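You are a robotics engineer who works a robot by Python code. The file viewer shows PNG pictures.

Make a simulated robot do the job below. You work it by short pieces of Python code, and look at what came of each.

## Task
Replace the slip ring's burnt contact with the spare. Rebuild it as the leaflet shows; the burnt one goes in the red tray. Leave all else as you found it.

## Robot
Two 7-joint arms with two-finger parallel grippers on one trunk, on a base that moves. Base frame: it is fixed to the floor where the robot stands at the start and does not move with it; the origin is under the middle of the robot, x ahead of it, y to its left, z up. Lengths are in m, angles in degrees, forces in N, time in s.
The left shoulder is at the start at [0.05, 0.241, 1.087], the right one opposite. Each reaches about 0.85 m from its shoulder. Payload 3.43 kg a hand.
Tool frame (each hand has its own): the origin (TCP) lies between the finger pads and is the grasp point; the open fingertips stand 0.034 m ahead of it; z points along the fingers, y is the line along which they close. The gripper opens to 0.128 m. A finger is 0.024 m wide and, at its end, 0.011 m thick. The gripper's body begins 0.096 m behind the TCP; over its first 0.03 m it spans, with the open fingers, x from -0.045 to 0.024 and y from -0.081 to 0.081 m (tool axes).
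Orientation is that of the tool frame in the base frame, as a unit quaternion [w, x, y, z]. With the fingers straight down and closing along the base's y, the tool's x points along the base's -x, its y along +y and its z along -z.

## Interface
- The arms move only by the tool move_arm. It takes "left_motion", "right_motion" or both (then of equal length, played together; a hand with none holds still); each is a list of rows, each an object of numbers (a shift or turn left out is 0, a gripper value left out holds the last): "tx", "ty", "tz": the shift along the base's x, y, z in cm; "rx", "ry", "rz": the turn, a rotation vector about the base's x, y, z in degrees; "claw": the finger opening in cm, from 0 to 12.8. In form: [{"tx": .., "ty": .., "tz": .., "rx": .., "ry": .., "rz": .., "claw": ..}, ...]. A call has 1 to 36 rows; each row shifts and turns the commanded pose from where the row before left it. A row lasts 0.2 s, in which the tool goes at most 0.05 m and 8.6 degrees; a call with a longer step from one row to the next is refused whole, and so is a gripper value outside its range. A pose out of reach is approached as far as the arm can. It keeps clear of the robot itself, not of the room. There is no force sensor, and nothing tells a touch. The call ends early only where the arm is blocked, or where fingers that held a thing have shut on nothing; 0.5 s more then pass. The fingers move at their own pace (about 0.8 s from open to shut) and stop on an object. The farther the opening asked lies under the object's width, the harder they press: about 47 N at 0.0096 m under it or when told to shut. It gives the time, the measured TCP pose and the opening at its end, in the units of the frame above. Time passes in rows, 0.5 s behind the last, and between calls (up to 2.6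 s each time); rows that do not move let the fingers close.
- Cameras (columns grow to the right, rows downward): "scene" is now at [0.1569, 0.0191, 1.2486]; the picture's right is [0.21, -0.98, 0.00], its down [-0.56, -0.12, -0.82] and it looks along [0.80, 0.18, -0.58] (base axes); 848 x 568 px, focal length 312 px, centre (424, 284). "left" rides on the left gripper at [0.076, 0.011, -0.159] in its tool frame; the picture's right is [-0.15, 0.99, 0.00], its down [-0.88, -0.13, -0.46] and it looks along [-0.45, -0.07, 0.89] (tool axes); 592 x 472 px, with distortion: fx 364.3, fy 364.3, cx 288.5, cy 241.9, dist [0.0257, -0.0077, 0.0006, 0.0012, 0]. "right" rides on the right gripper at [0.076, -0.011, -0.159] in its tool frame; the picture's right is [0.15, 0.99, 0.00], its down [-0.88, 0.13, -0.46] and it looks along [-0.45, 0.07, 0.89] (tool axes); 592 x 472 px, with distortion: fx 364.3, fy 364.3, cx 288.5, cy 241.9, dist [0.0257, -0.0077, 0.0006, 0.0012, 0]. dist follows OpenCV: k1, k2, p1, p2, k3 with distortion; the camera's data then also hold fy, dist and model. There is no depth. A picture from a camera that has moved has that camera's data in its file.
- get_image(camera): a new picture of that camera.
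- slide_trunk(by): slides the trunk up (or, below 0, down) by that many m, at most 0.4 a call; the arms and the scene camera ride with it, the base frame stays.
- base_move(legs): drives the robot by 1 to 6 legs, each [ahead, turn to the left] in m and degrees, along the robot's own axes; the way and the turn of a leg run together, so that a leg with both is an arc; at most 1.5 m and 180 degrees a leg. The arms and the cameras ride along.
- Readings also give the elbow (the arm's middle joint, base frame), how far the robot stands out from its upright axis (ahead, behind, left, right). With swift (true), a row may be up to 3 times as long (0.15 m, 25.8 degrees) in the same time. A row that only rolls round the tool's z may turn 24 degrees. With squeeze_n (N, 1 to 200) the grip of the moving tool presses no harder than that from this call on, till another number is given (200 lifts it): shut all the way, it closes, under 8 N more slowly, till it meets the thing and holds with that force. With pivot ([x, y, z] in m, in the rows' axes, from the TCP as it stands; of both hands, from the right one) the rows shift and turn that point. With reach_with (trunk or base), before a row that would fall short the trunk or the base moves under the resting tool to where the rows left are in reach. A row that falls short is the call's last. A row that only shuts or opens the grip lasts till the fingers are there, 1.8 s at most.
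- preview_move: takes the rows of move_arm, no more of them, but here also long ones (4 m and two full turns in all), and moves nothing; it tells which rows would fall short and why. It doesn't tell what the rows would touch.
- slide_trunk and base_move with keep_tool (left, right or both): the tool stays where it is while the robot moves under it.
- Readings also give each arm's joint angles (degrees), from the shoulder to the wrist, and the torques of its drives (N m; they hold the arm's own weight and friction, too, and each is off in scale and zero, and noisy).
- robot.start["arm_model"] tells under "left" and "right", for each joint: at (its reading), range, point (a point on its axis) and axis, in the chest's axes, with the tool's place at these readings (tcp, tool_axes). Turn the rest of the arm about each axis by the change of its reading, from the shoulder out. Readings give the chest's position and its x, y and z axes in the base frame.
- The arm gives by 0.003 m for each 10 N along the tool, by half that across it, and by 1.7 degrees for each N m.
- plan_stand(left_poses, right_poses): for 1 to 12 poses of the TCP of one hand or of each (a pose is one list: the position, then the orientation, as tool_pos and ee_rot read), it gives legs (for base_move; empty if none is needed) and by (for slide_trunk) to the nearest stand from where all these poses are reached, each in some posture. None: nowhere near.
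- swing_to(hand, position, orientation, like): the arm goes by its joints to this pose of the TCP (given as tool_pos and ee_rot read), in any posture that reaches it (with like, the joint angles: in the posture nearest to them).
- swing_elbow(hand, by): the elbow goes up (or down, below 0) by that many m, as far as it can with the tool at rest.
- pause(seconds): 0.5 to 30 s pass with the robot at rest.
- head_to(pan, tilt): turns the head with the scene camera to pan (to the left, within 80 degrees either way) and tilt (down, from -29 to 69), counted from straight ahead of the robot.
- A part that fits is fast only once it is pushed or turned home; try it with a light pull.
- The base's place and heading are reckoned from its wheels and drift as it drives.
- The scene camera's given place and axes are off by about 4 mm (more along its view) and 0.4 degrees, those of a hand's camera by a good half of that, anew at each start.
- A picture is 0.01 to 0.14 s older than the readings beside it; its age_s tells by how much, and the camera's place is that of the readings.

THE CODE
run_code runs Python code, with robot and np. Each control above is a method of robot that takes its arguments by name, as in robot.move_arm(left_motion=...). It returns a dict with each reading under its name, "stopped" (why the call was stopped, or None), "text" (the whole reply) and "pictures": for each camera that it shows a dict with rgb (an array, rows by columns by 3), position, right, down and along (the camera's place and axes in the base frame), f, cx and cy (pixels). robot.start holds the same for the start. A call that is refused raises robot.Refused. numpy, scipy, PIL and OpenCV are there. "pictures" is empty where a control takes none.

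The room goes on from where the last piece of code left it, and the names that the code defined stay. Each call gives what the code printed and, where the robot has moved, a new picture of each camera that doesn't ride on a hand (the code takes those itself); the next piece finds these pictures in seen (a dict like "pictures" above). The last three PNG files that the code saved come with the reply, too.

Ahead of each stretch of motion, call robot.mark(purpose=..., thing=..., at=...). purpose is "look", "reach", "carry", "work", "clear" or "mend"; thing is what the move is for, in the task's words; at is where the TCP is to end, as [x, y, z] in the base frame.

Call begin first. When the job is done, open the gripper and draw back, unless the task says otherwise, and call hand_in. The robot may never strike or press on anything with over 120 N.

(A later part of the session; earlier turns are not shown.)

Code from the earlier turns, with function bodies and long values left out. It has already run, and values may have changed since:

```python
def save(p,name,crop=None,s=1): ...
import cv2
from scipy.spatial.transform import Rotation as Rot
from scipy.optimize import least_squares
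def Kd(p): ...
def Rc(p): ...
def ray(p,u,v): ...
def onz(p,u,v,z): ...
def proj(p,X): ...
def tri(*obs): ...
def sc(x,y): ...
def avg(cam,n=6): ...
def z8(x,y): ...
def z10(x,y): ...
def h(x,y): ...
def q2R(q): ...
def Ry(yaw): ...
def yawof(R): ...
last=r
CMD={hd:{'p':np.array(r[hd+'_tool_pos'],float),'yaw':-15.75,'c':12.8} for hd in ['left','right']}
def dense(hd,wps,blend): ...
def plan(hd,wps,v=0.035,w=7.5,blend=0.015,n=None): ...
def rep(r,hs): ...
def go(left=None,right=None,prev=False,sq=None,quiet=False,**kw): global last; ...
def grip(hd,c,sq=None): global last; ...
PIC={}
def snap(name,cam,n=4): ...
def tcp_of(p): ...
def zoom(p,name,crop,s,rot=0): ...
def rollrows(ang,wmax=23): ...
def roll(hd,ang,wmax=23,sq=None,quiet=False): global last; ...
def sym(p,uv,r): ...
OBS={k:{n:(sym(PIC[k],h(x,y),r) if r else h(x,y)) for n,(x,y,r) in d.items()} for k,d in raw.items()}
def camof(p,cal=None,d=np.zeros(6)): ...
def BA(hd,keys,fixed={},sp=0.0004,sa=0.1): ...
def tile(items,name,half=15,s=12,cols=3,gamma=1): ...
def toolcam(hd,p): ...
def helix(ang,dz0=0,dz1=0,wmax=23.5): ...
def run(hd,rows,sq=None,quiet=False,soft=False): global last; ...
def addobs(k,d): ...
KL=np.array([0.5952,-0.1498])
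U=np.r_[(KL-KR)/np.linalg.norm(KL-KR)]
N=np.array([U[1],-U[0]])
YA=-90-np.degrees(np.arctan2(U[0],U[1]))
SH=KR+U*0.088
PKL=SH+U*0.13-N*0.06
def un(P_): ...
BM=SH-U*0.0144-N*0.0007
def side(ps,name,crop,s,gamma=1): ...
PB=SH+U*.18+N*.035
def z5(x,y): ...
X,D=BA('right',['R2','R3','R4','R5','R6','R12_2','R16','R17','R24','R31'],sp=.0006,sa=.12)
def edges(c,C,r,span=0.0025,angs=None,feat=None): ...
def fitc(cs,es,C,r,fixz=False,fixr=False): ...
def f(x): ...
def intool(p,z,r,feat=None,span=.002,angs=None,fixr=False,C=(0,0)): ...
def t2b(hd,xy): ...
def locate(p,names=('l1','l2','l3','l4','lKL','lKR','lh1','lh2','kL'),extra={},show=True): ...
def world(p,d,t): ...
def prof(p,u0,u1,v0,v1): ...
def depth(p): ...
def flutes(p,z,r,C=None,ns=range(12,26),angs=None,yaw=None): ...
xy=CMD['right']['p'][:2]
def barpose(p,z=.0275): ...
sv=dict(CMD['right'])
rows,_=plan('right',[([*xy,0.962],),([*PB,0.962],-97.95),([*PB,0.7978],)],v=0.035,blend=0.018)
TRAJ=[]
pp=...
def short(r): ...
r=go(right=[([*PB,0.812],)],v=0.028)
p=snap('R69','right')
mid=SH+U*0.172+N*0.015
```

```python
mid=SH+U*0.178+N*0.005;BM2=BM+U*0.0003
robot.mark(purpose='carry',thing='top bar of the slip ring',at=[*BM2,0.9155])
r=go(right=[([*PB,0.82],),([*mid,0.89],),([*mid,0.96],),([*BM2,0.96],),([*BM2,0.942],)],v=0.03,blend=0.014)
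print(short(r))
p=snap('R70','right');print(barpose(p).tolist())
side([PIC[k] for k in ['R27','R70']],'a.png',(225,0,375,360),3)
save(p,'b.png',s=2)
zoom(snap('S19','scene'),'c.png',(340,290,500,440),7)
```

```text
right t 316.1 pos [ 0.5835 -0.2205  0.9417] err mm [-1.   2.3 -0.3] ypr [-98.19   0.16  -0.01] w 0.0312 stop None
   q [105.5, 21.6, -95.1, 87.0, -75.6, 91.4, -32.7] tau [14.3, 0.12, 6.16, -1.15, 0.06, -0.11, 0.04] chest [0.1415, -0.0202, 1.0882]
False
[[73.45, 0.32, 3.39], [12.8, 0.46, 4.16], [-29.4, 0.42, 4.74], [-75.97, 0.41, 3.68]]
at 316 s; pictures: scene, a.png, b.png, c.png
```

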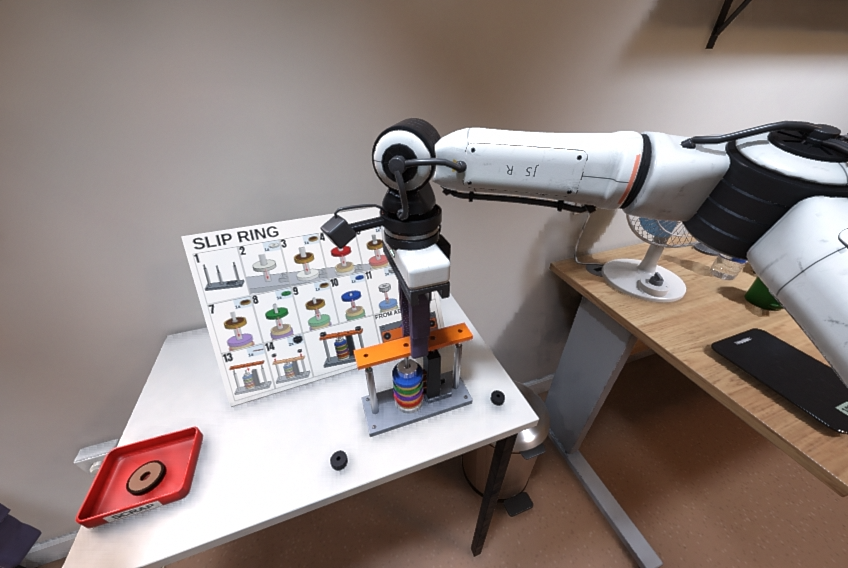

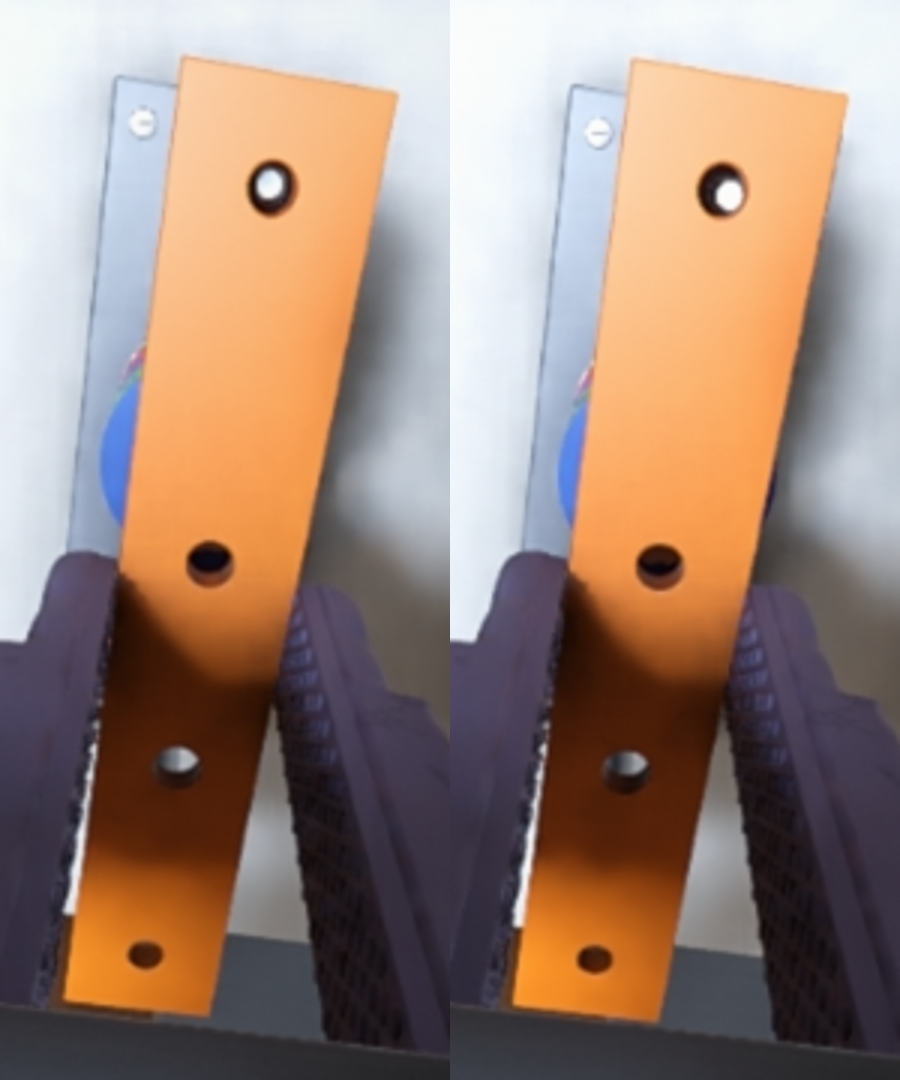

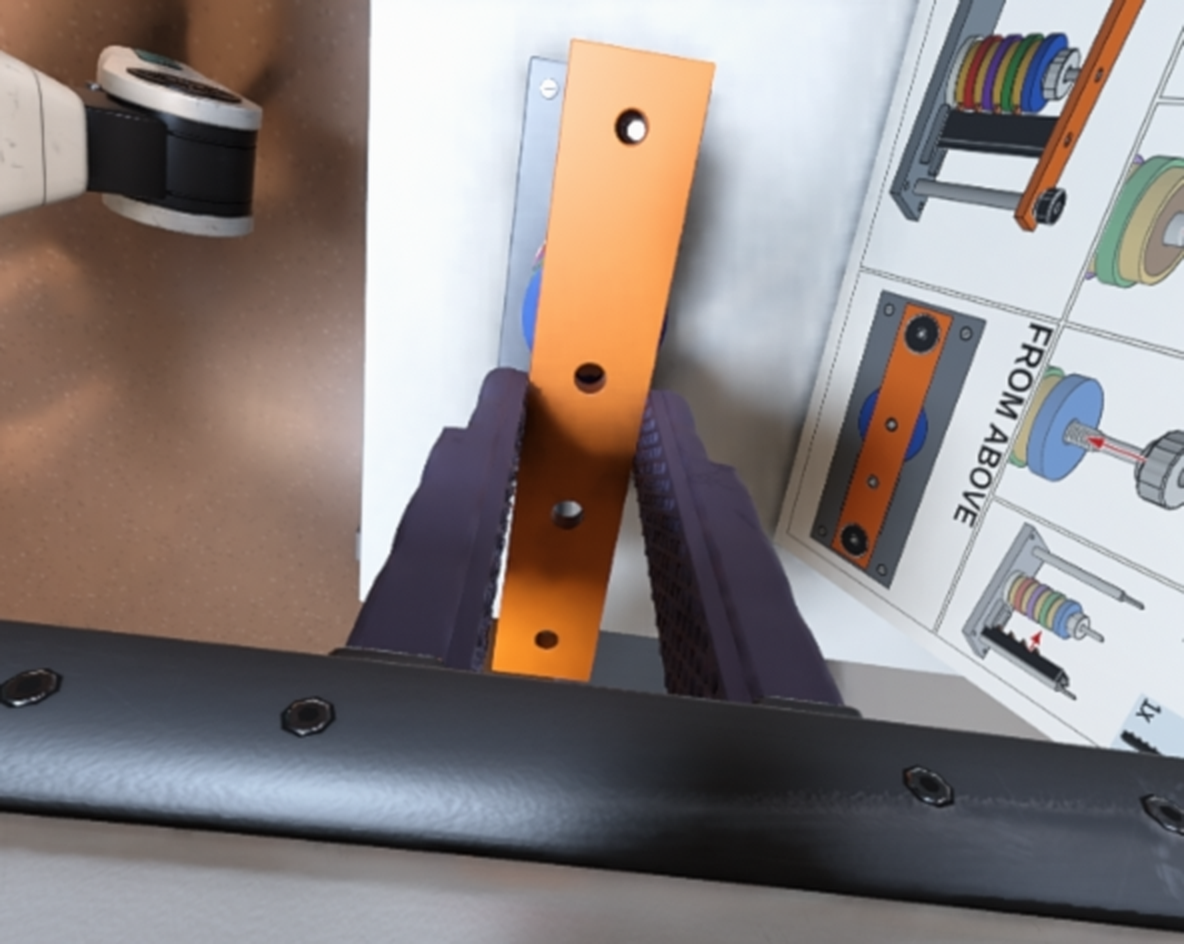

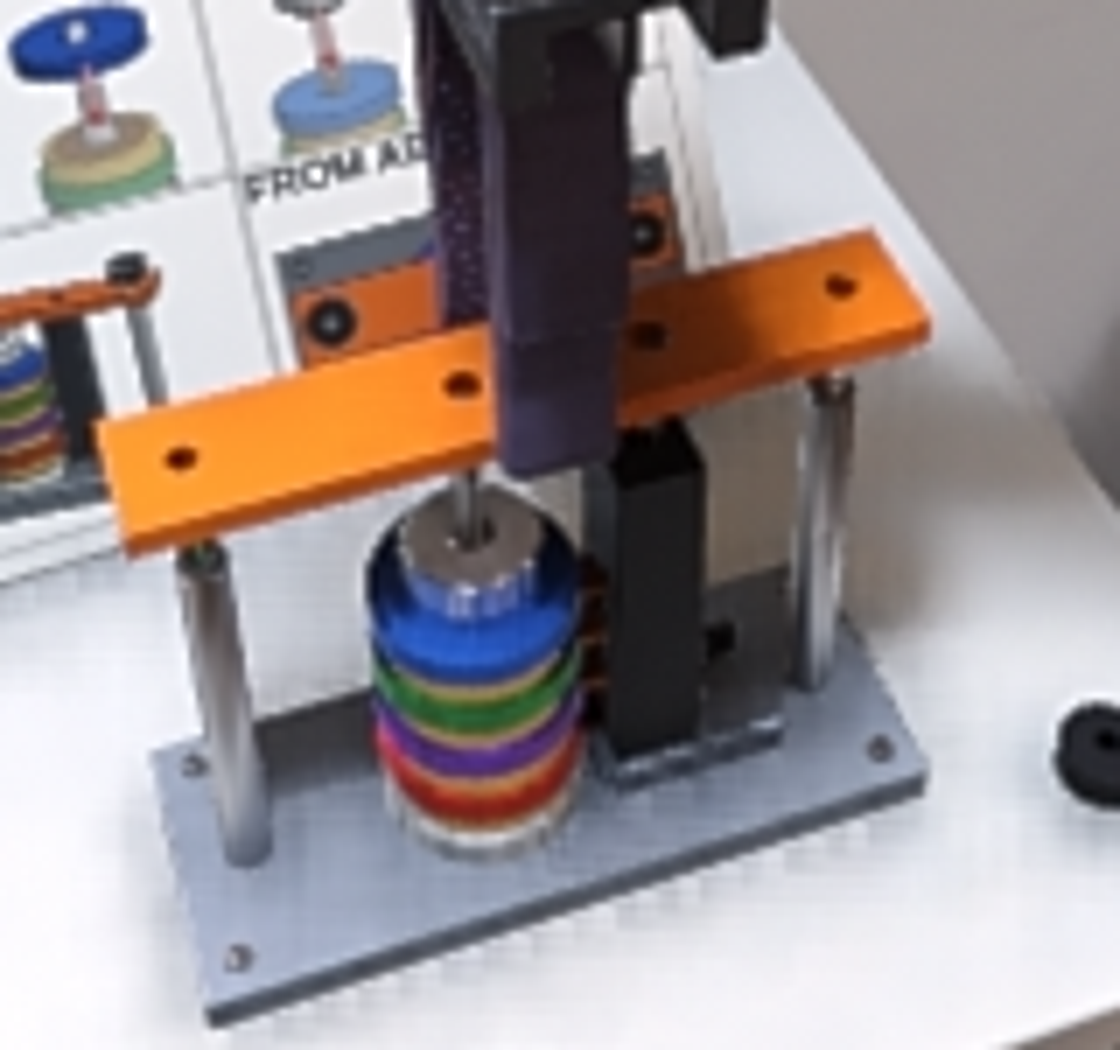

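```python
addobs('R70',{'kL':(636,129.5,4),'sFL':(548.5,88,0),'l1':(889,309,3),'l2':(965,334,3),'l3':(822,530,3),'l4':(882,569,3),'lKL':(922,333,3),'lKR':(855,539,3),'lh1':(892,424,3),'lh2':(873,482,3)})
def pnp(k):
    p=PIC[k];ns=[n for n in OBS[k] if n in X]
    f=lambda d:np.r_[d[:3]/.002,d[3:]/np.radians(.2),np.ravel(proj(camof(p,d=d),[X[n] for n in ns])-np.array([OBS[k][n] for n in ns]))/.2]
    o=least_squares(f,np.zeros(6),x_scale=1e-3,loss='soft_l1');d=o.x
    print('d mm',np.round(d[:3]*1e3,2),'deg',np.round(np.degrees(d[3:]),2),'max res px',round(float(np.max(abs(o.fun[6:])))*.2,2));return d
def totool(p,d,Xw): return (Rot.from_rotvec(d[3:])*Ry(p['cmd']['yaw'])).inv().apply(Xw-p['cmd']['p']-d[:3])
d=pnp('R70')
for n in ['kL','sh','pin','kR']: print(n,totool(PIC['R70'],d,X[n])*1e3)
print(barpose(PIC['R70'],.0257))
zoom(PIC['R70'],'a.png',(296,44,336,84),20)
```

```text
d mm [-1.32  1.14 -1.16] deg [ 0.02 -0.03 -0.22] max res px 0.23
kL [72.9208  2.2182 36.7235]
sh [12.8682  2.2287 50.4709]
pin [-29.014    2.2214  52.0797]
kR [-74.888    2.1038  36.7657]
[[ 73.46   0.2    3.36]
 [ 13.4    0.35   4.12]
 [-28.4    0.29   4.7 ]
 [-74.53   0.29   3.64]]
at 316 s; pictures: a.png
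```

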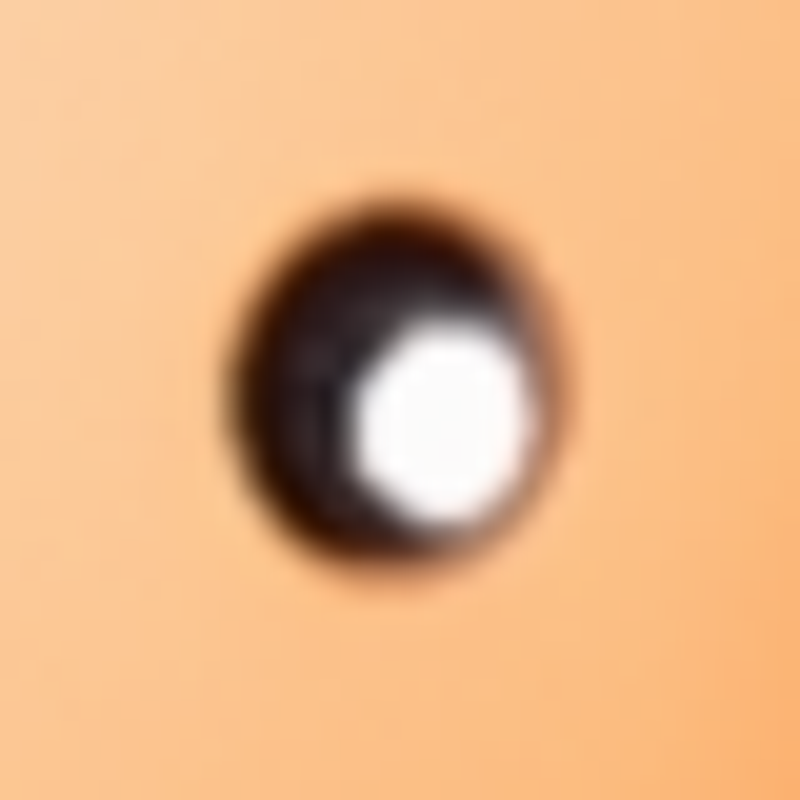

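```python
BM2=BM2+N*0.0018-U*0.0005
go(right=[([*BM2,0.9408],)],v=0.0015)
p=snap('R71','right')
s=sym(p,(314.5,63.5),4);tc=toolcam('right',p);print(s,onz(tc,*s,.0355)*1e3)
zoom(p,'a.png',(296,44,336,84),20)
```

```text
right t 316.9 pos [ 0.5863 -0.2217  0.9428] err mm [0.1 1.8 2. ] ypr [-98.19   0.16  -0.01] w 0.0312 stop None
   q [105.4, 21.5, -95.1, 86.4, -75.6, 91.5, -33.1] tau [13.51, 0.1, 6.07, -1.16, 0.01, -0.14, -0.03] chest [0.1416, -0.0203, 1.0882]
(np.float64(313.55066069364545), np.float64(62.680749019980475)) [73.5243 -0.0096 35.5   ]
at 317 s; pictures: scene, a.png
```

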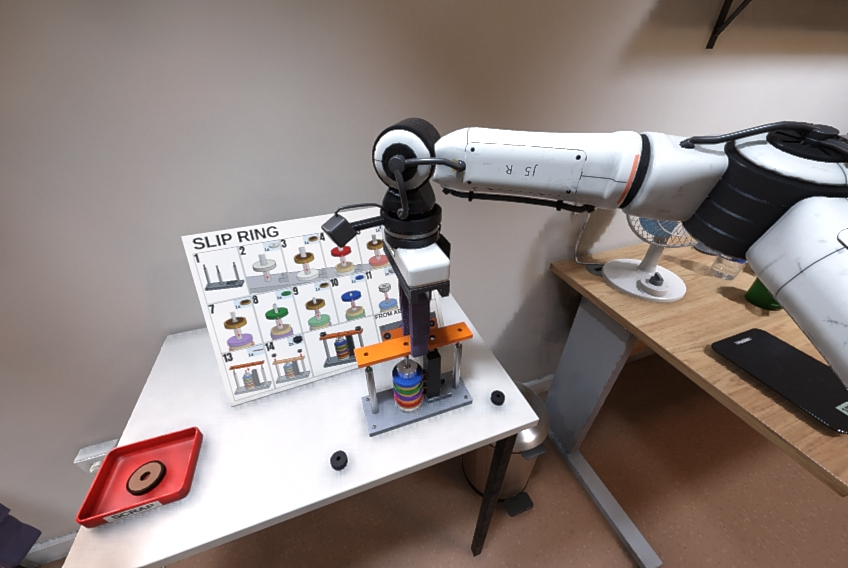

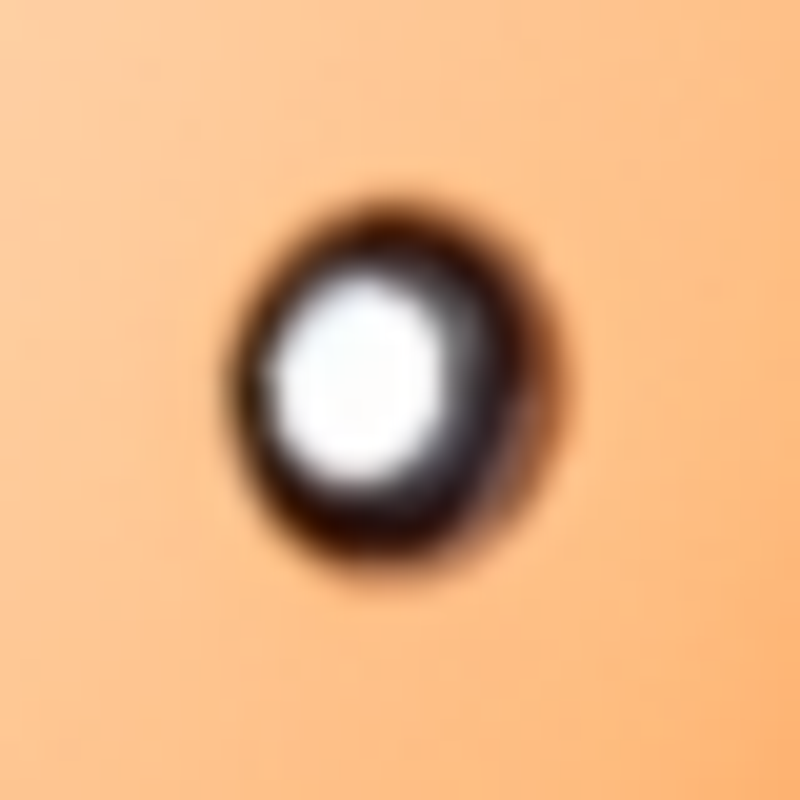

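```python
BM2=BM2-N*0.0001
r=go(right=[([*BM2,0.932],)],v=0.004);snap('R72','right')
assert r['right_joint torques'][0]>12.3
r=go(right=[([*BM2,0.92],)],v=0.004);snap('R73','right')
assert r['right_joint torques'][0]>12.3
r=go(right=[([*BM2,0.9145],)],v=0.003);snap('R74','right')
side([PIC[k] for k in ['R26','R73','R74']],'a.png',(225,0,375,360),3)
zoom(snap('S19','scene'),'c.png',(340,290,500,440),7)
```

```text
right t 317.9 pos [ 0.5864 -0.222   0.9312] err mm [ 0.3  1.5 -0.8] ypr [-98.19   0.08  -0.09] w 0.0312 stop None
   q [104.6, 21.6, -95.5, 86.7, -76.4, 90.7, -33.0] tau [13.49, -0.25, 6.02, -0.96, -0.02, -0.16, 0.03] chest [0.1416, -0.0202, 1.0882]
right t 319.2 pos [ 0.5851 -0.2212  0.9196] err mm [-1.   2.3 -0.4] ypr [-98.19   0.16  -0.01] w 0.0312 stop None
   q [103.4, 21.7, -96.2, 87.5, -77.4, 89.4, -32.5] tau [14.04, 0.11, 6.17, -0.89, 0.04, -0.06, -0.03] chest [0.1416, -0.0202, 1.0882]
right t 320.2 pos [ 0.5847 -0.2225  0.9167] err mm [-1.4  1.   2.2] ypr [-98.19   0.16  -0.01] w 0.0312 stop None
   q [103.1, 21.8, -96.3, 87.7, -77.8, 89.1, -32.4] tau [12.74, -0.06, 5.8, -0.82, 0.02, -0.19, -0.07] chest [0.1415, -0.0202, 1.0882]
at 320 s; pictures: scene, a.png, c.png
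```

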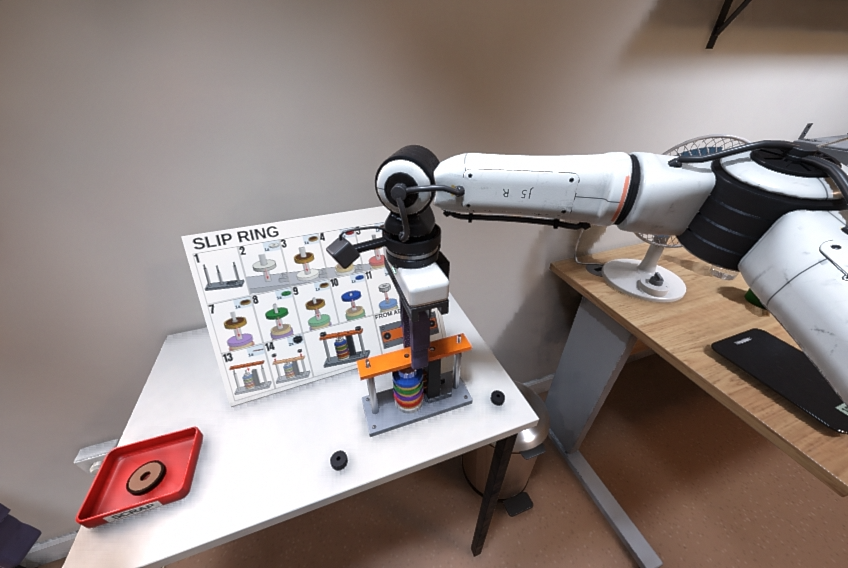

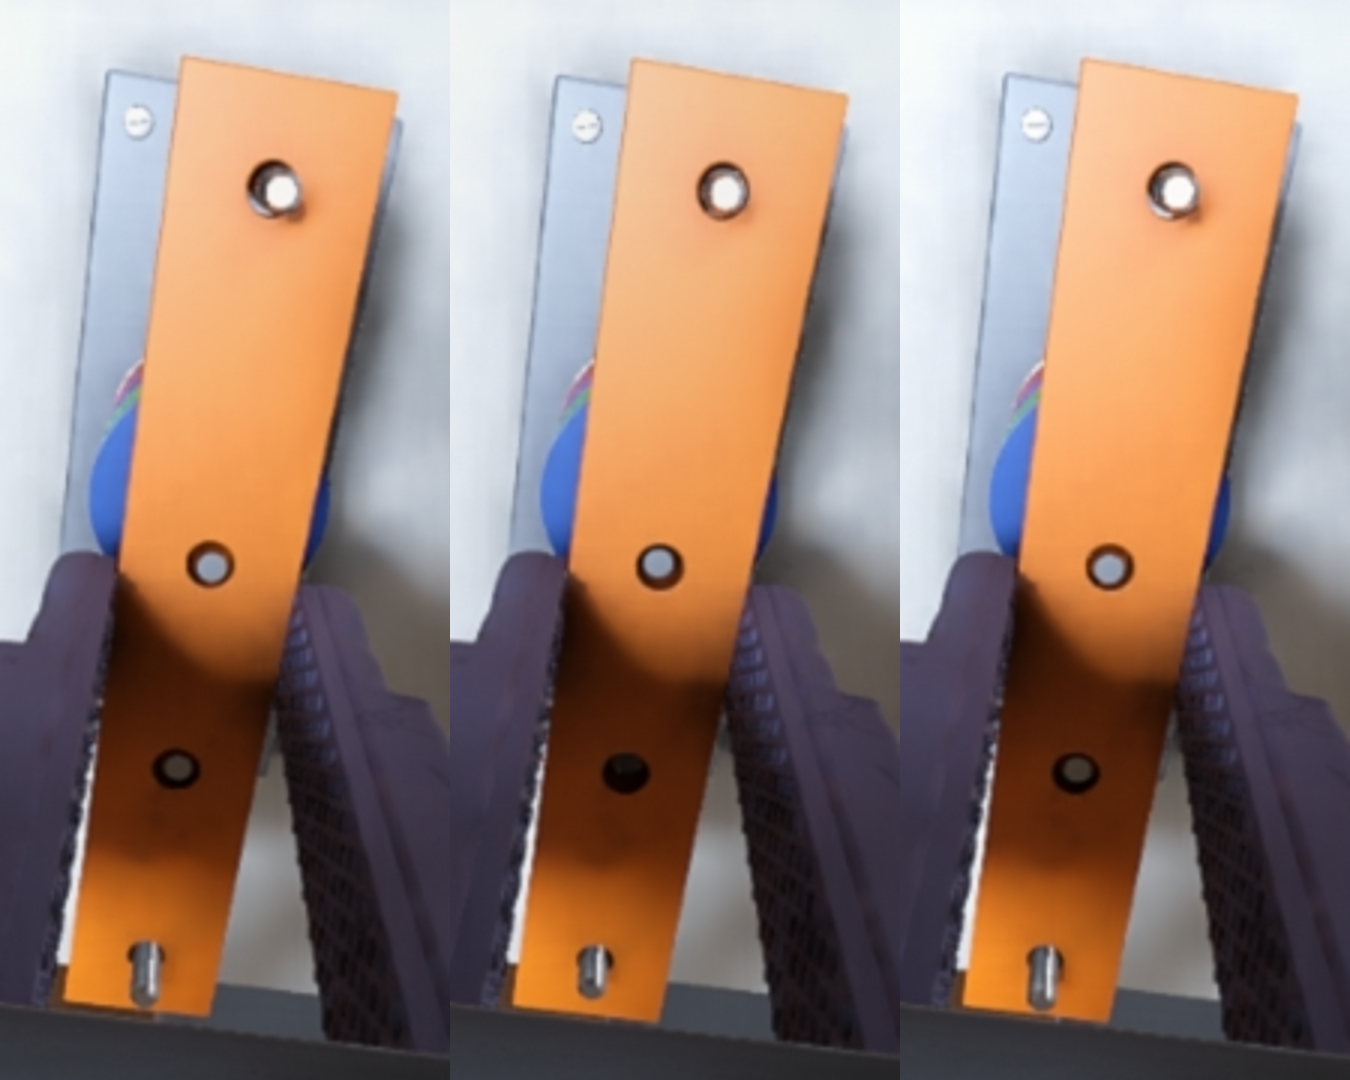

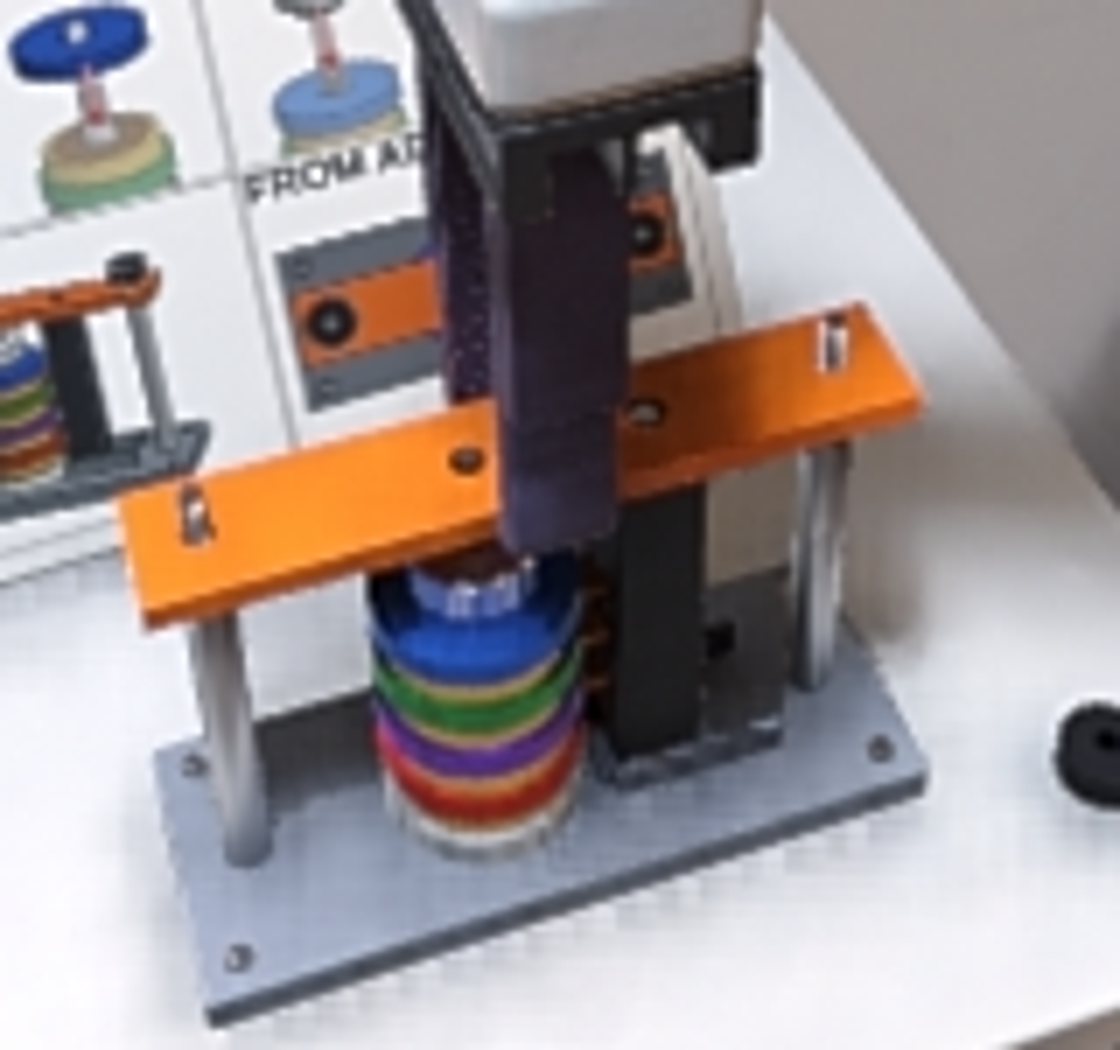

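```python
robot.mark(purpose='clear',thing='top bar of the slip ring',at=[*BM2,0.95])
grip('right',4.4)
OFF=np.array([0.0010,-0.0007])
robot.mark(purpose='reach',thing='left knob of the slip ring',at=[*PKL,0.80])
r=go(right=[([*BM2,0.965],),([*(PKL+OFF),0.965],YA,3.8),([*(PKL+OFF),0.806],)],v=0.035,blend=0.018);print(short(r))
p=snap('R75','right')
def knob(p,z): return intool(p,z,.0032,[-1,-1,-1],span=.002)
for k,z in [('R13',.021),('R21',.020),('R23',.018),('R75',.0265)]: print(k,knob(PIC[k],z),intool(PIC[k],z,.012,[-1,-1,-1],angs=np.arange(80,281,4)))
tile([(PIC[k],(290,210)) for k in ['R13','R23','R75']],'a.png',half=40,s=6,gamma=.5)
```

```text
right t 321.2 pos [ 0.5859 -0.2213  0.9142] err mm [-0.2  2.2 -0.3] ypr [-98.19   0.16  -0.01] w 0.0442 stop None
   q [103.0, 21.8, -96.4, 87.8, -77.9, 89.0, -32.4] tau [13.83, -0.23, 6.0, -1.11, 0.05, -0.07, -0.01] chest [0.1415, -0.0202, 1.0882]
right t 324.1 pos [ 0.5464 -0.0699  0.806 ] err mm [0.1 2.8 0. ] ypr [-98.19  -0.08   0.09] w 0.039 stop None
   q [95.2, 0.9, -103.8, 87.6, -84.2, 76.7, -12.2] tau [12.78, 0.59, 5.77, -0.37, -0.09, -0.16, 0.02] chest [0.142, -0.0206, 1.0877]
False
R13 (array([-0.13,  0.35, 21.  ,  3.27]), 0.06, 72) (array([ 0.56,  0.25, 21.  , 12.31]), 0.18, 51)
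R21 (array([-1.03,  0.25, 20.  ,  3.08]), 0.2, 72) (array([-0.42,  0.31, 20.  , 12.11]), 0.16, 51)
R23 (array([-0.92,  0.26, 18.  ,  3.29]), 0.07, 72) (array([-0.49,  0.25, 18.  , 12.22]), 0.15, 51)
R75 (array([-2.71,  0.18, 26.5 ,  3.29]), 0.05, 72) (array([-2.17,  0.17, 26.5 , 12.13]), 0.11, 51)
at 324 s; pictures: scene, a.png
```

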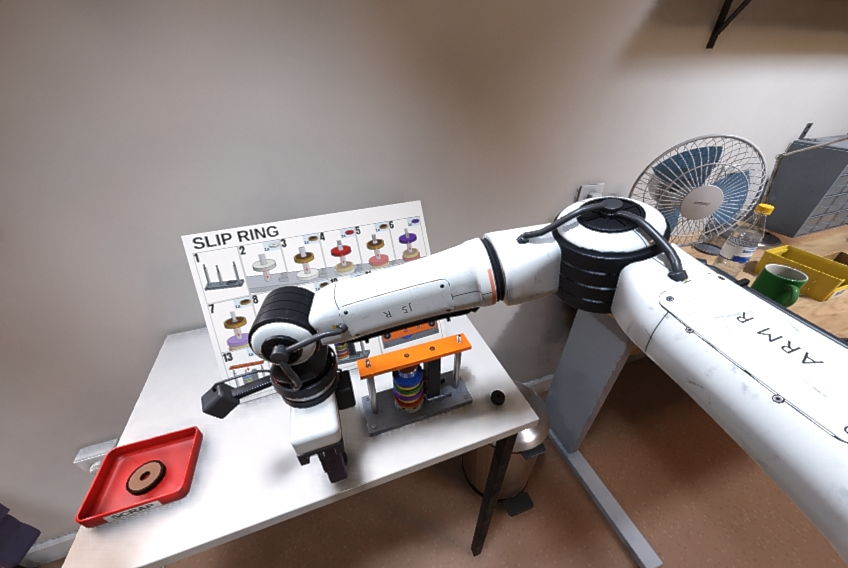

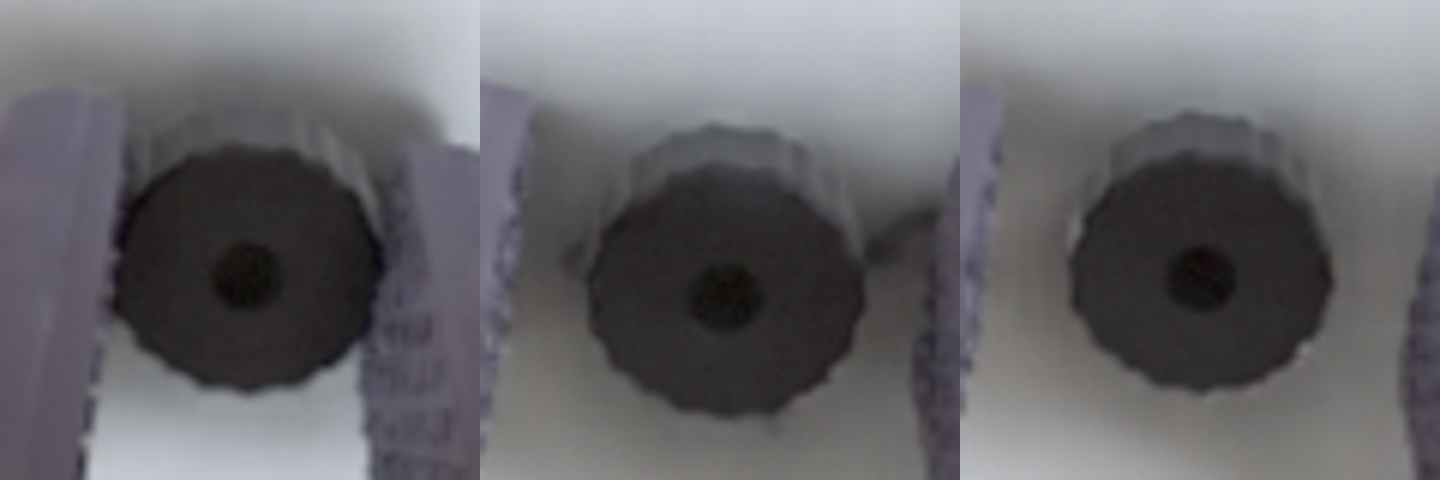

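```python
xy=CMD['right']['p'][:2]-U*0.0026
go(right=[([*xy,0.8003],None,3.4)],v=0.004)
grip('right',0,sq=22)
p=snap('R76','right');print(knob(p,.021))
KL2=KL+np.array([0.0006,-0.0014])
robot.mark(purpose='carry',thing='left knob of the slip ring',at=[*KL2,0.929])
r=go(right=[([*xy,0.88],YA),([*xy,0.965],-85),([*KL2,0.968],12),([*KL2,0.945],29)],v=0.03,w=8.2,blend=0.015);print(short(r))
p=snap('R77','right');print(knob(p,.021));save(p,'b.png',s=2)
c=camof(p)
print({n:np.round(proj(c,X[n])*2+.5).tolist() for n in X})
```

```text
right t 325.3 pos [ 0.5461 -0.0739  0.8004] err mm [0.1 1.3 0.1] ypr [-98.19  -0.08   0.09] w 0.0327 stop None
   q [94.7, 1.4, -104.3, 88.0, -84.7, 76.2, -12.2] tau [12.6, -0.6, 5.81, -0.58, 0.02, -0.05, -0.01] chest [0.142, -0.0206, 1.0877]
right t 326.4 pos [ 0.546  -0.0739  0.8003] err mm [0.  1.3 0. ] ypr [-98.19  -0.08   0.09] w 0.0238 stop None
   q [94.7, 1.4, -104.4, 88.0, -84.8, 76.2, -12.2] tau [12.73, -0.14, 5.89, -0.65, 0.01, -0.07, 0.01] chest [0.142, -0.0206, 1.0877]
(array([ 0.63,  0.22, 21.  ,  3.28]), 0.08, 72)
right t 331.0 pos [ 0.5949 -0.1498  0.9459] err mm [-0.9  1.4  0.9] ypr [28.85 -0.25  0.05] w 0.0238 stop None
   q [100.3, 10.0, -86.7, 79.8, -80.9, 96.7, -154.0] tau [13.57, 0.48, 5.74, -0.52, -0.05, -0.11, -0.01] chest [0.1405, -0.0204, 1.0856]
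False
(array([ 0.59,  0.27, 21.  ,  3.24]), 0.04, 72)
{'bBR': [68.0, -26.0], 'kL': [585.0, 408.0], 'kR': [126.0, -39.0], 'l1': [308.0, 422.0], 'l2': [261.0, 478.0], 'l3': [84.0, 254.0], 'l4': [13.0, 303.0], 'lKL': [275.0, 442.0], 'lKR': [62.0, 288.0], 'leafBR': [84.0, 186.0], 'lh1': [194.0, 383.0], 'lh2': [134.0, 339.0], 'pin': [316.0, 126.0], 'sBL': [554.0, 357.0], 'sBR': [252.0, 62.0], 'sFL': [640.0, 275.0], 'sFR': [339.0, -56.0], 'sh': [436.0, 246.0], 'tFR': [228.0, -544.0]}
at 331 s; pictures: scene, b.png
```

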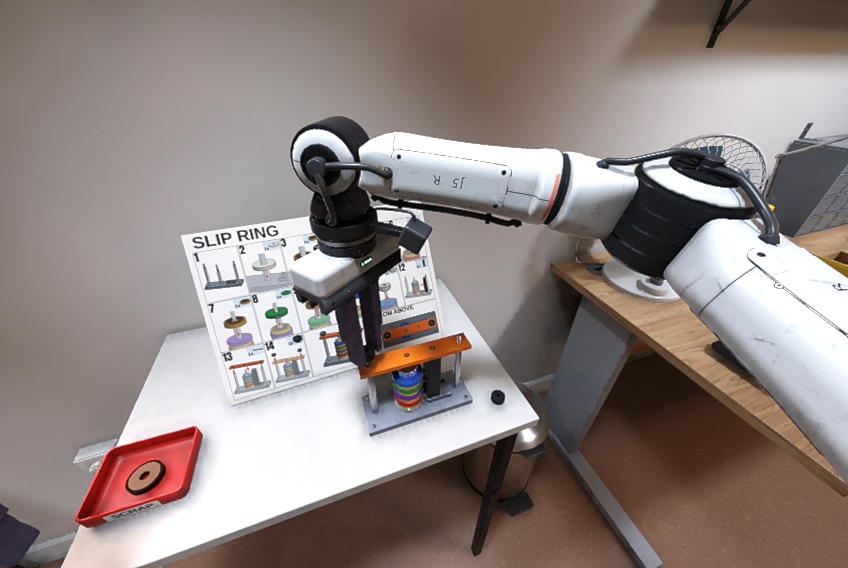

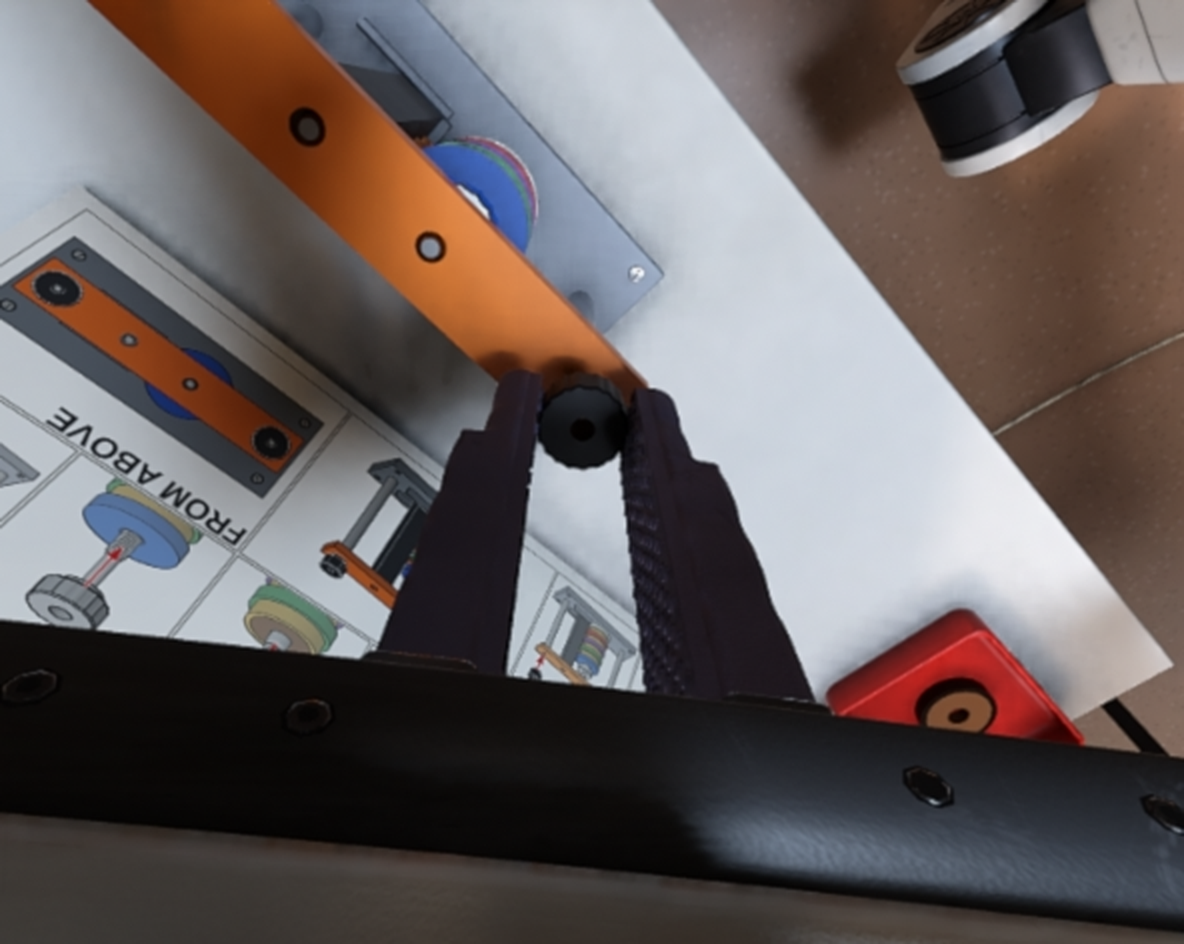

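```python
addobs('R77',{'sh':(430,246,5),'sFL':(636.5,273.5,0),'l1':(304,423,3),'l2':(257,478,3),'l3':(79,255,3),'lKL':(272,442,3),'lKR':(58,289,3),'lh1':(190,383,3),'lh2':(129,340,3)})
d77=pnp('R77');print('stud in tool',totool(PIC['R77'],d77,X['kL'])*1e3)
def transfer(src,dst,names=None,R=7,S=7):
    a=PIC[src]['rgb'].astype(np.float32).mean(2);b=PIC[dst]['rgb'].astype(np.float32).mean(2);c=camof(PIC[dst]);OBS[dst]={}
    for n,uv in OBS[src].items():
        if n not in X or (names and n not in names): continue
        q=proj(c,X[n])
        if not(R+2<q[0]<590-R and R+2<q[1]<340): continue
        T=cv2.getRectSubPix(a,(2*R+1,2*R+1),tuple(map(float,uv)));W=cv2.getRectSubPix(b,(2*(R+S)+1,)*2,tuple(map(float,q)))
        up=lambda im:cv2.resize(im,None,fx=8,fy=8,interpolation=cv2.INTER_CUBIC)
        m=cv2.matchTemplate(up(W),up(T),cv2.TM_CCOEFF_NORMED);_,mx,_,loc=cv2.minMaxLoc(m)
        if mx>.75: OBS[dst][n]=tuple(q+np.array(loc)/8-S)
    print(dst,list(OBS[dst]))
for k in ['R20_3','R20_4']:
    transfer('R77',k);d=pnp(k);print('stud in tool',totool(PIC[k],d,X['kL'])*1e3,knob(PIC[k],.02))
```

```text
d mm [-1.14  1.05 -0.98] deg [ 0.14 -0.19 -0.09] max res px 0.37
stud in tool [-0.9579 -0.2033 39.8789]
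R20_3 ['sh', 'sFL', 'l1', 'l2', 'l3', 'lKL', 'lKR', 'lh1', 'lh2']
d mm [ 0.11 -0.6   0.24] deg [ 0.28 -0.24  0.12] max res px 0.54
stud in tool [-0.5088  0.3117 24.6925] (array([-0.53,  0.26, 20.  ,  3.23]), 0.03, 72)
R20_4 ['sh', 'sFL', 'l1', 'l2', 'l3', 'lKL', 'lKR', 'lh1', 'lh2']
d mm [-0.62 -0.78  0.43] deg [ 0.1  -0.07 -0.06] max res px 0.53
stud in tool [-1.3357  0.1835 28.6874] (array([-0.86,  0.27, 20.  ,  3.23]), 0.03, 72)
at 331 s; pictures: none, as the robot has not moved
```

```python
KL2=KL2+t2b('right',[-0.00135,-0.00045])
go(right=[([*KL2,0.944],)],v=0.0012)
p=snap('R78','right');transfer('R77','R78');d=pnp('R78');st=totool(p,d,X['kL']);print('stud in tool',st*1e3)
e=st[:2]-np.array([0.0004,0.00025]);assert np.linalg.norm(e)<0.0007
KL2=KL2+t2b('right',e*.7)
r=go(right=[([*KL2,0.9365],)],v=0.003)
assert r['right_joint torques'][0]>12
r=go(right=[([*KL2,0.9285],)],v=0.003)
p=snap('R79','right');transfer('R77','R79');d=pnp('R79');st=totool(p,d,X['kL']);print('stud in tool',st*1e3,knob(p,.021))
tile([(PIC[k],(290,210)) for k in ['R20_3','R20_4','R79']],'a.png',half=40,s=6,gamma=.5)
```

```text
right t 331.7 pos [ 0.5982 -0.1504  0.9456] err mm [1.  0.5 1.6] ypr [28.71  0.    0.  ] w 0.0238 stop None
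   q [100.3, 9.9, -86.7, 79.2, -81.0, 96.7, -154.3] tau [13.51, -0.39, 5.72, -0.88, 0.04, -0.01, -0.02] chest [0.1405, -0.0204, 1.0856]
R78 ['sh', 'sFL', 'l1', 'l2', 'l3', 'lKL', 'lKR', 'lh1', 'lh2']
d mm [-0.5  -0.33 -0.06] deg [ 0.13 -0.12 -0.23] max res px 0.35
stud in tool [ 0.2492  1.7441 39.7901]
Traceback (most recent call last):
  File "code86", line 5, in <module>
    e=st[:2]-np.array([0.0004,0.00025]);assert np.linalg.norm(e)<0.0007
                                               ^^^^^^^^^^^^^^^^^^^^^^^^
AssertionError
at 332 s; pictures: scene
```

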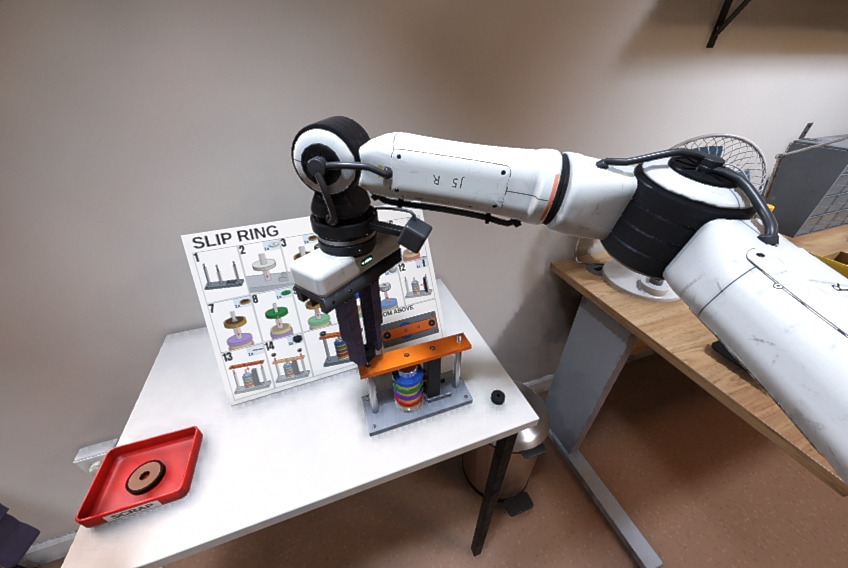

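```python
KL2=KL2+t2b('right',e*.7)
go(right=[([*KL2,0.942],)],v=0.001)
p=snap('R78','right');transfer('R77','R78');d=pnp('R78');st=totool(p,d,X['kL']);print('stud in tool',st*1e3)
e=st[:2]-np.array([0.0004,0.00025])
```

```text
right t 332.7 pos [ 0.5975 -0.1481  0.9418] err mm [ 0.7  1.9 -0.2] ypr [28.71  0.    0.  ] w 0.0238 stop None
   q [100.0, 9.8, -86.8, 79.3, -81.2, 96.4, -154.1] tau [13.54, -0.2, 5.74, -0.95, 0.0, -0.09, -0.04] chest [0.1405, -0.0204, 1.0856]
R78 ['sh', 'sFL', 'l1', 'l2', 'l3', 'lKL', 'lKR', 'lh1', 'lh2']
d mm [-0.27  0.02 -0.86] deg [ 0.11 -0.14 -0.21] max res px 0.47
stud in tool [ 0.714   0.5292 36.9885]
at 333 s; pictures: scene
```

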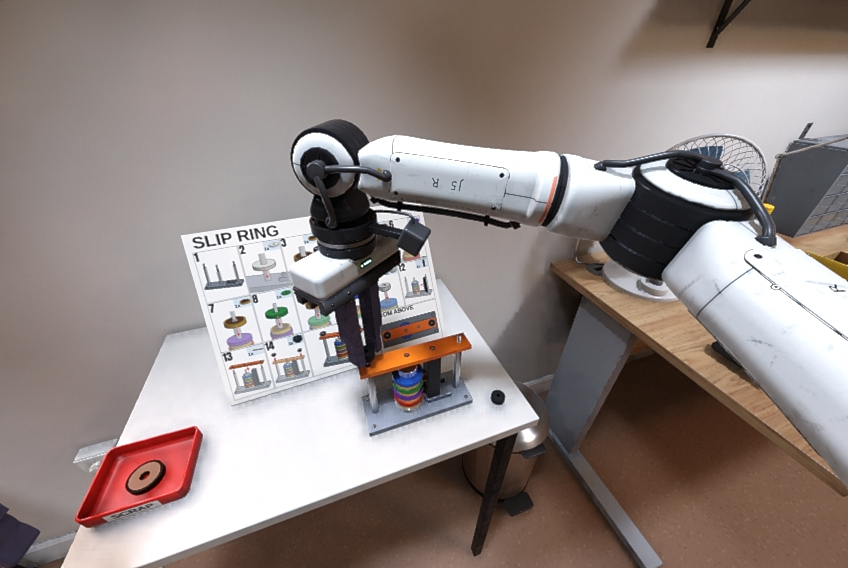

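```python
KL2=KL2+t2b('right',e*.5)
r=go(right=[([*KL2,0.9365],)],v=0.003)
assert r['right_joint torques'][0]>12
r=go(right=[([*KL2,0.9285],)],v=0.003)
p=snap('R79','right');transfer('R77','R79');d=pnp('R79');st=totool(p,d,X['kL']);print('stud in tool',st*1e3,knob(p,.021))
tile([(PIC[k],(290,210)) for k in ['R20_3','R20_4','R79']],'a.png',half=40,s=6,gamma=.5)
```

```text
right t 333.8 pos [ 0.5961 -0.1484  0.9368] err mm [-0.5  1.5  0.3] ypr [28.71  0.    0.  ] w 0.0238 stop None
   q [99.5, 9.8, -87.1, 79.6, -81.5, 96.0, -154.0] tau [13.47, 0.55, 5.72, -0.43, -0.04, -0.12, 0.0] chest [0.1404, -0.0204, 1.0856]
right t 334.8 pos [ 0.5964 -0.147   0.9299] err mm [-0.2  2.9  1.4] ypr [28.71 -0.11 -0.03] w 0.0238 stop None
   q [99.0, 10.0, -87.5, 80.1, -82.1, 95.4, -153.8] tau [11.79, -1.04, 4.61, -0.59, 0.35, -0.03, -0.03] chest [0.1401, -0.0204, 1.0857]
R79 ['sh', 'sFL', 'l1', 'l2', 'l3', 'lKL', 'lKR', 'lh1', 'lh2']
d mm [-0.24  0.15  1.68] deg [ 0.12 -0.37 -0.23] max res px 0.51
stud in tool [ 0.7048  0.3349 26.0234] (array([ 0.61,  0.27, 21.  ,  3.24]), 0.03, 72)
at 335 s; pictures: scene, a.png
```

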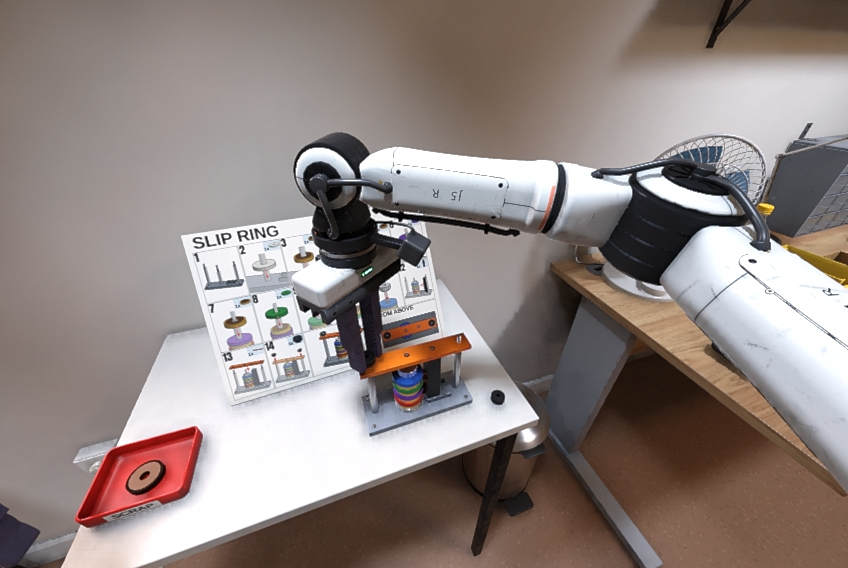

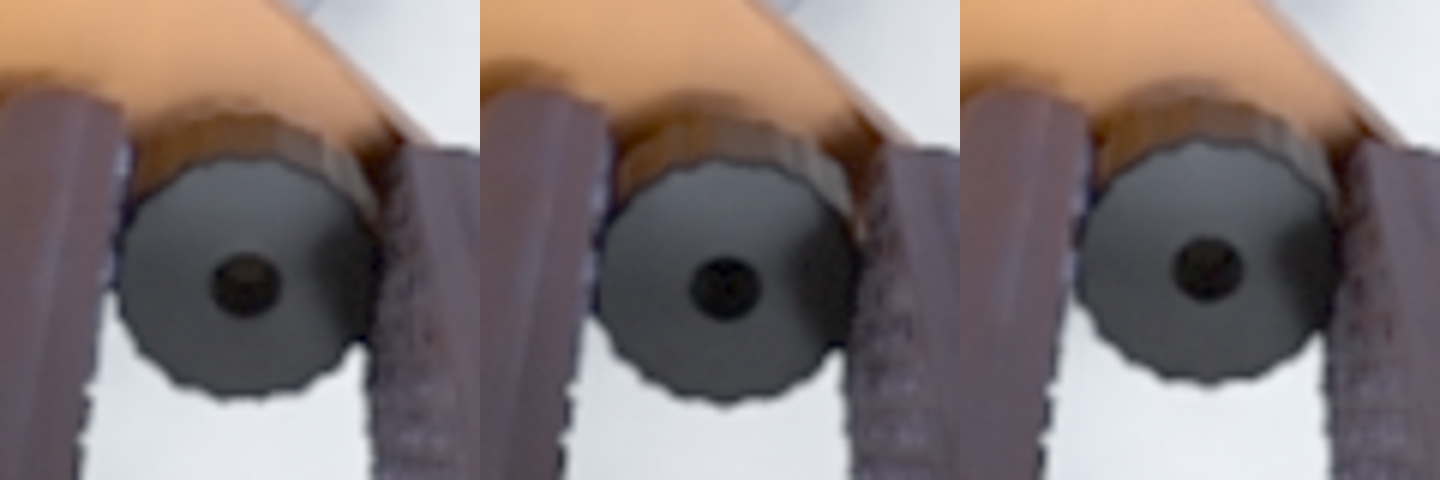

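```python
robot.mark(purpose='work',thing='left knob of the slip ring',at=[*KL2,0.9255])
rows=helix(-315,-0.0005,-0.0004);dd=t2b('right',[0.0005,0.0002])*100;rows[-1]['tx']=float(dd[0]);rows[-1]['ty']=float(dd[1])
run('right',rows);snap('R80_0','right')
for i in range(1,4):
    run('right',[{'claw':3.3}]+helix(315,0.0013 if i==1 else 0,0)+[{'claw':0}],sq=22,quiet=True)
    snap('R81_%d'%i,'right')
    r=run('right',helix(-315,-0.0004,-0.0005))
    snap('R80_%d'%i,'right')
    if abs(r['right_joint torques'][6])>0.2 or short(r): break
tile([(PIC[k],(290,213)) for k in [k for k in PIC if k.startswith('R80_')]+[k for k in PIC if k.startswith('R81_')]+['R19']],'b.png',half=30,s=6,gamma=.5,cols=4)
```

```text
right t 338.5 pos [ 0.5968 -0.148   0.9306] err mm [0.8 2.  3. ] ypr [73.9  0.   0. ] w 0.0238 stop None
   q [113.4, 8.0, -107.7, 79.9, -64.3, 81.1, 156.8] tau [12.27, 1.22, 3.54, -1.38, -0.08, 0.11, 0.06] chest [0.1403, -0.0203, 1.0861]
right t 347.3 pos [ 0.5959 -0.1489  0.9283] err mm [-0.1  1.1  0.3] ypr [73.83 -0.07  0.09] w 0.024 stop None
   q [112.7, 8.3, -107.1, 80.4, -65.4, 81.2, 157.2] tau [13.82, -0.03, 5.37, -2.12, 0.36, -0.09, 0.05] chest [0.1424, -0.0196, 1.088]
right t 356.4 pos [ 0.5955 -0.1492  0.9258] err mm [-0.5  0.8 -1.3] ypr [73.33  0.32 -0.05] w 0.0236 stop None
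   q [112.8, 8.1, -107.4, 80.3, -65.2, 81.2, 157.6] tau [13.4, -0.23, 5.41, -1.14, 0.81, 0.05, 0.05] chest [0.1412, -0.0205, 1.0866]
right t 365.3 pos [ 0.5974 -0.1488  0.9264] err mm [1.4 1.2 0.2] ypr [73.42 -0.07  0.09] w 0.0238 stop None
   q [112.8, 8.3, -107.4, 80.4, -65.1, 81.0, 157.5] tau [13.32, -0.83, 5.53, -1.54, 0.81, -0.08, 0.04] chest [0.1422, -0.0205, 1.0863]
at 365 s; pictures: scene, b.png
```

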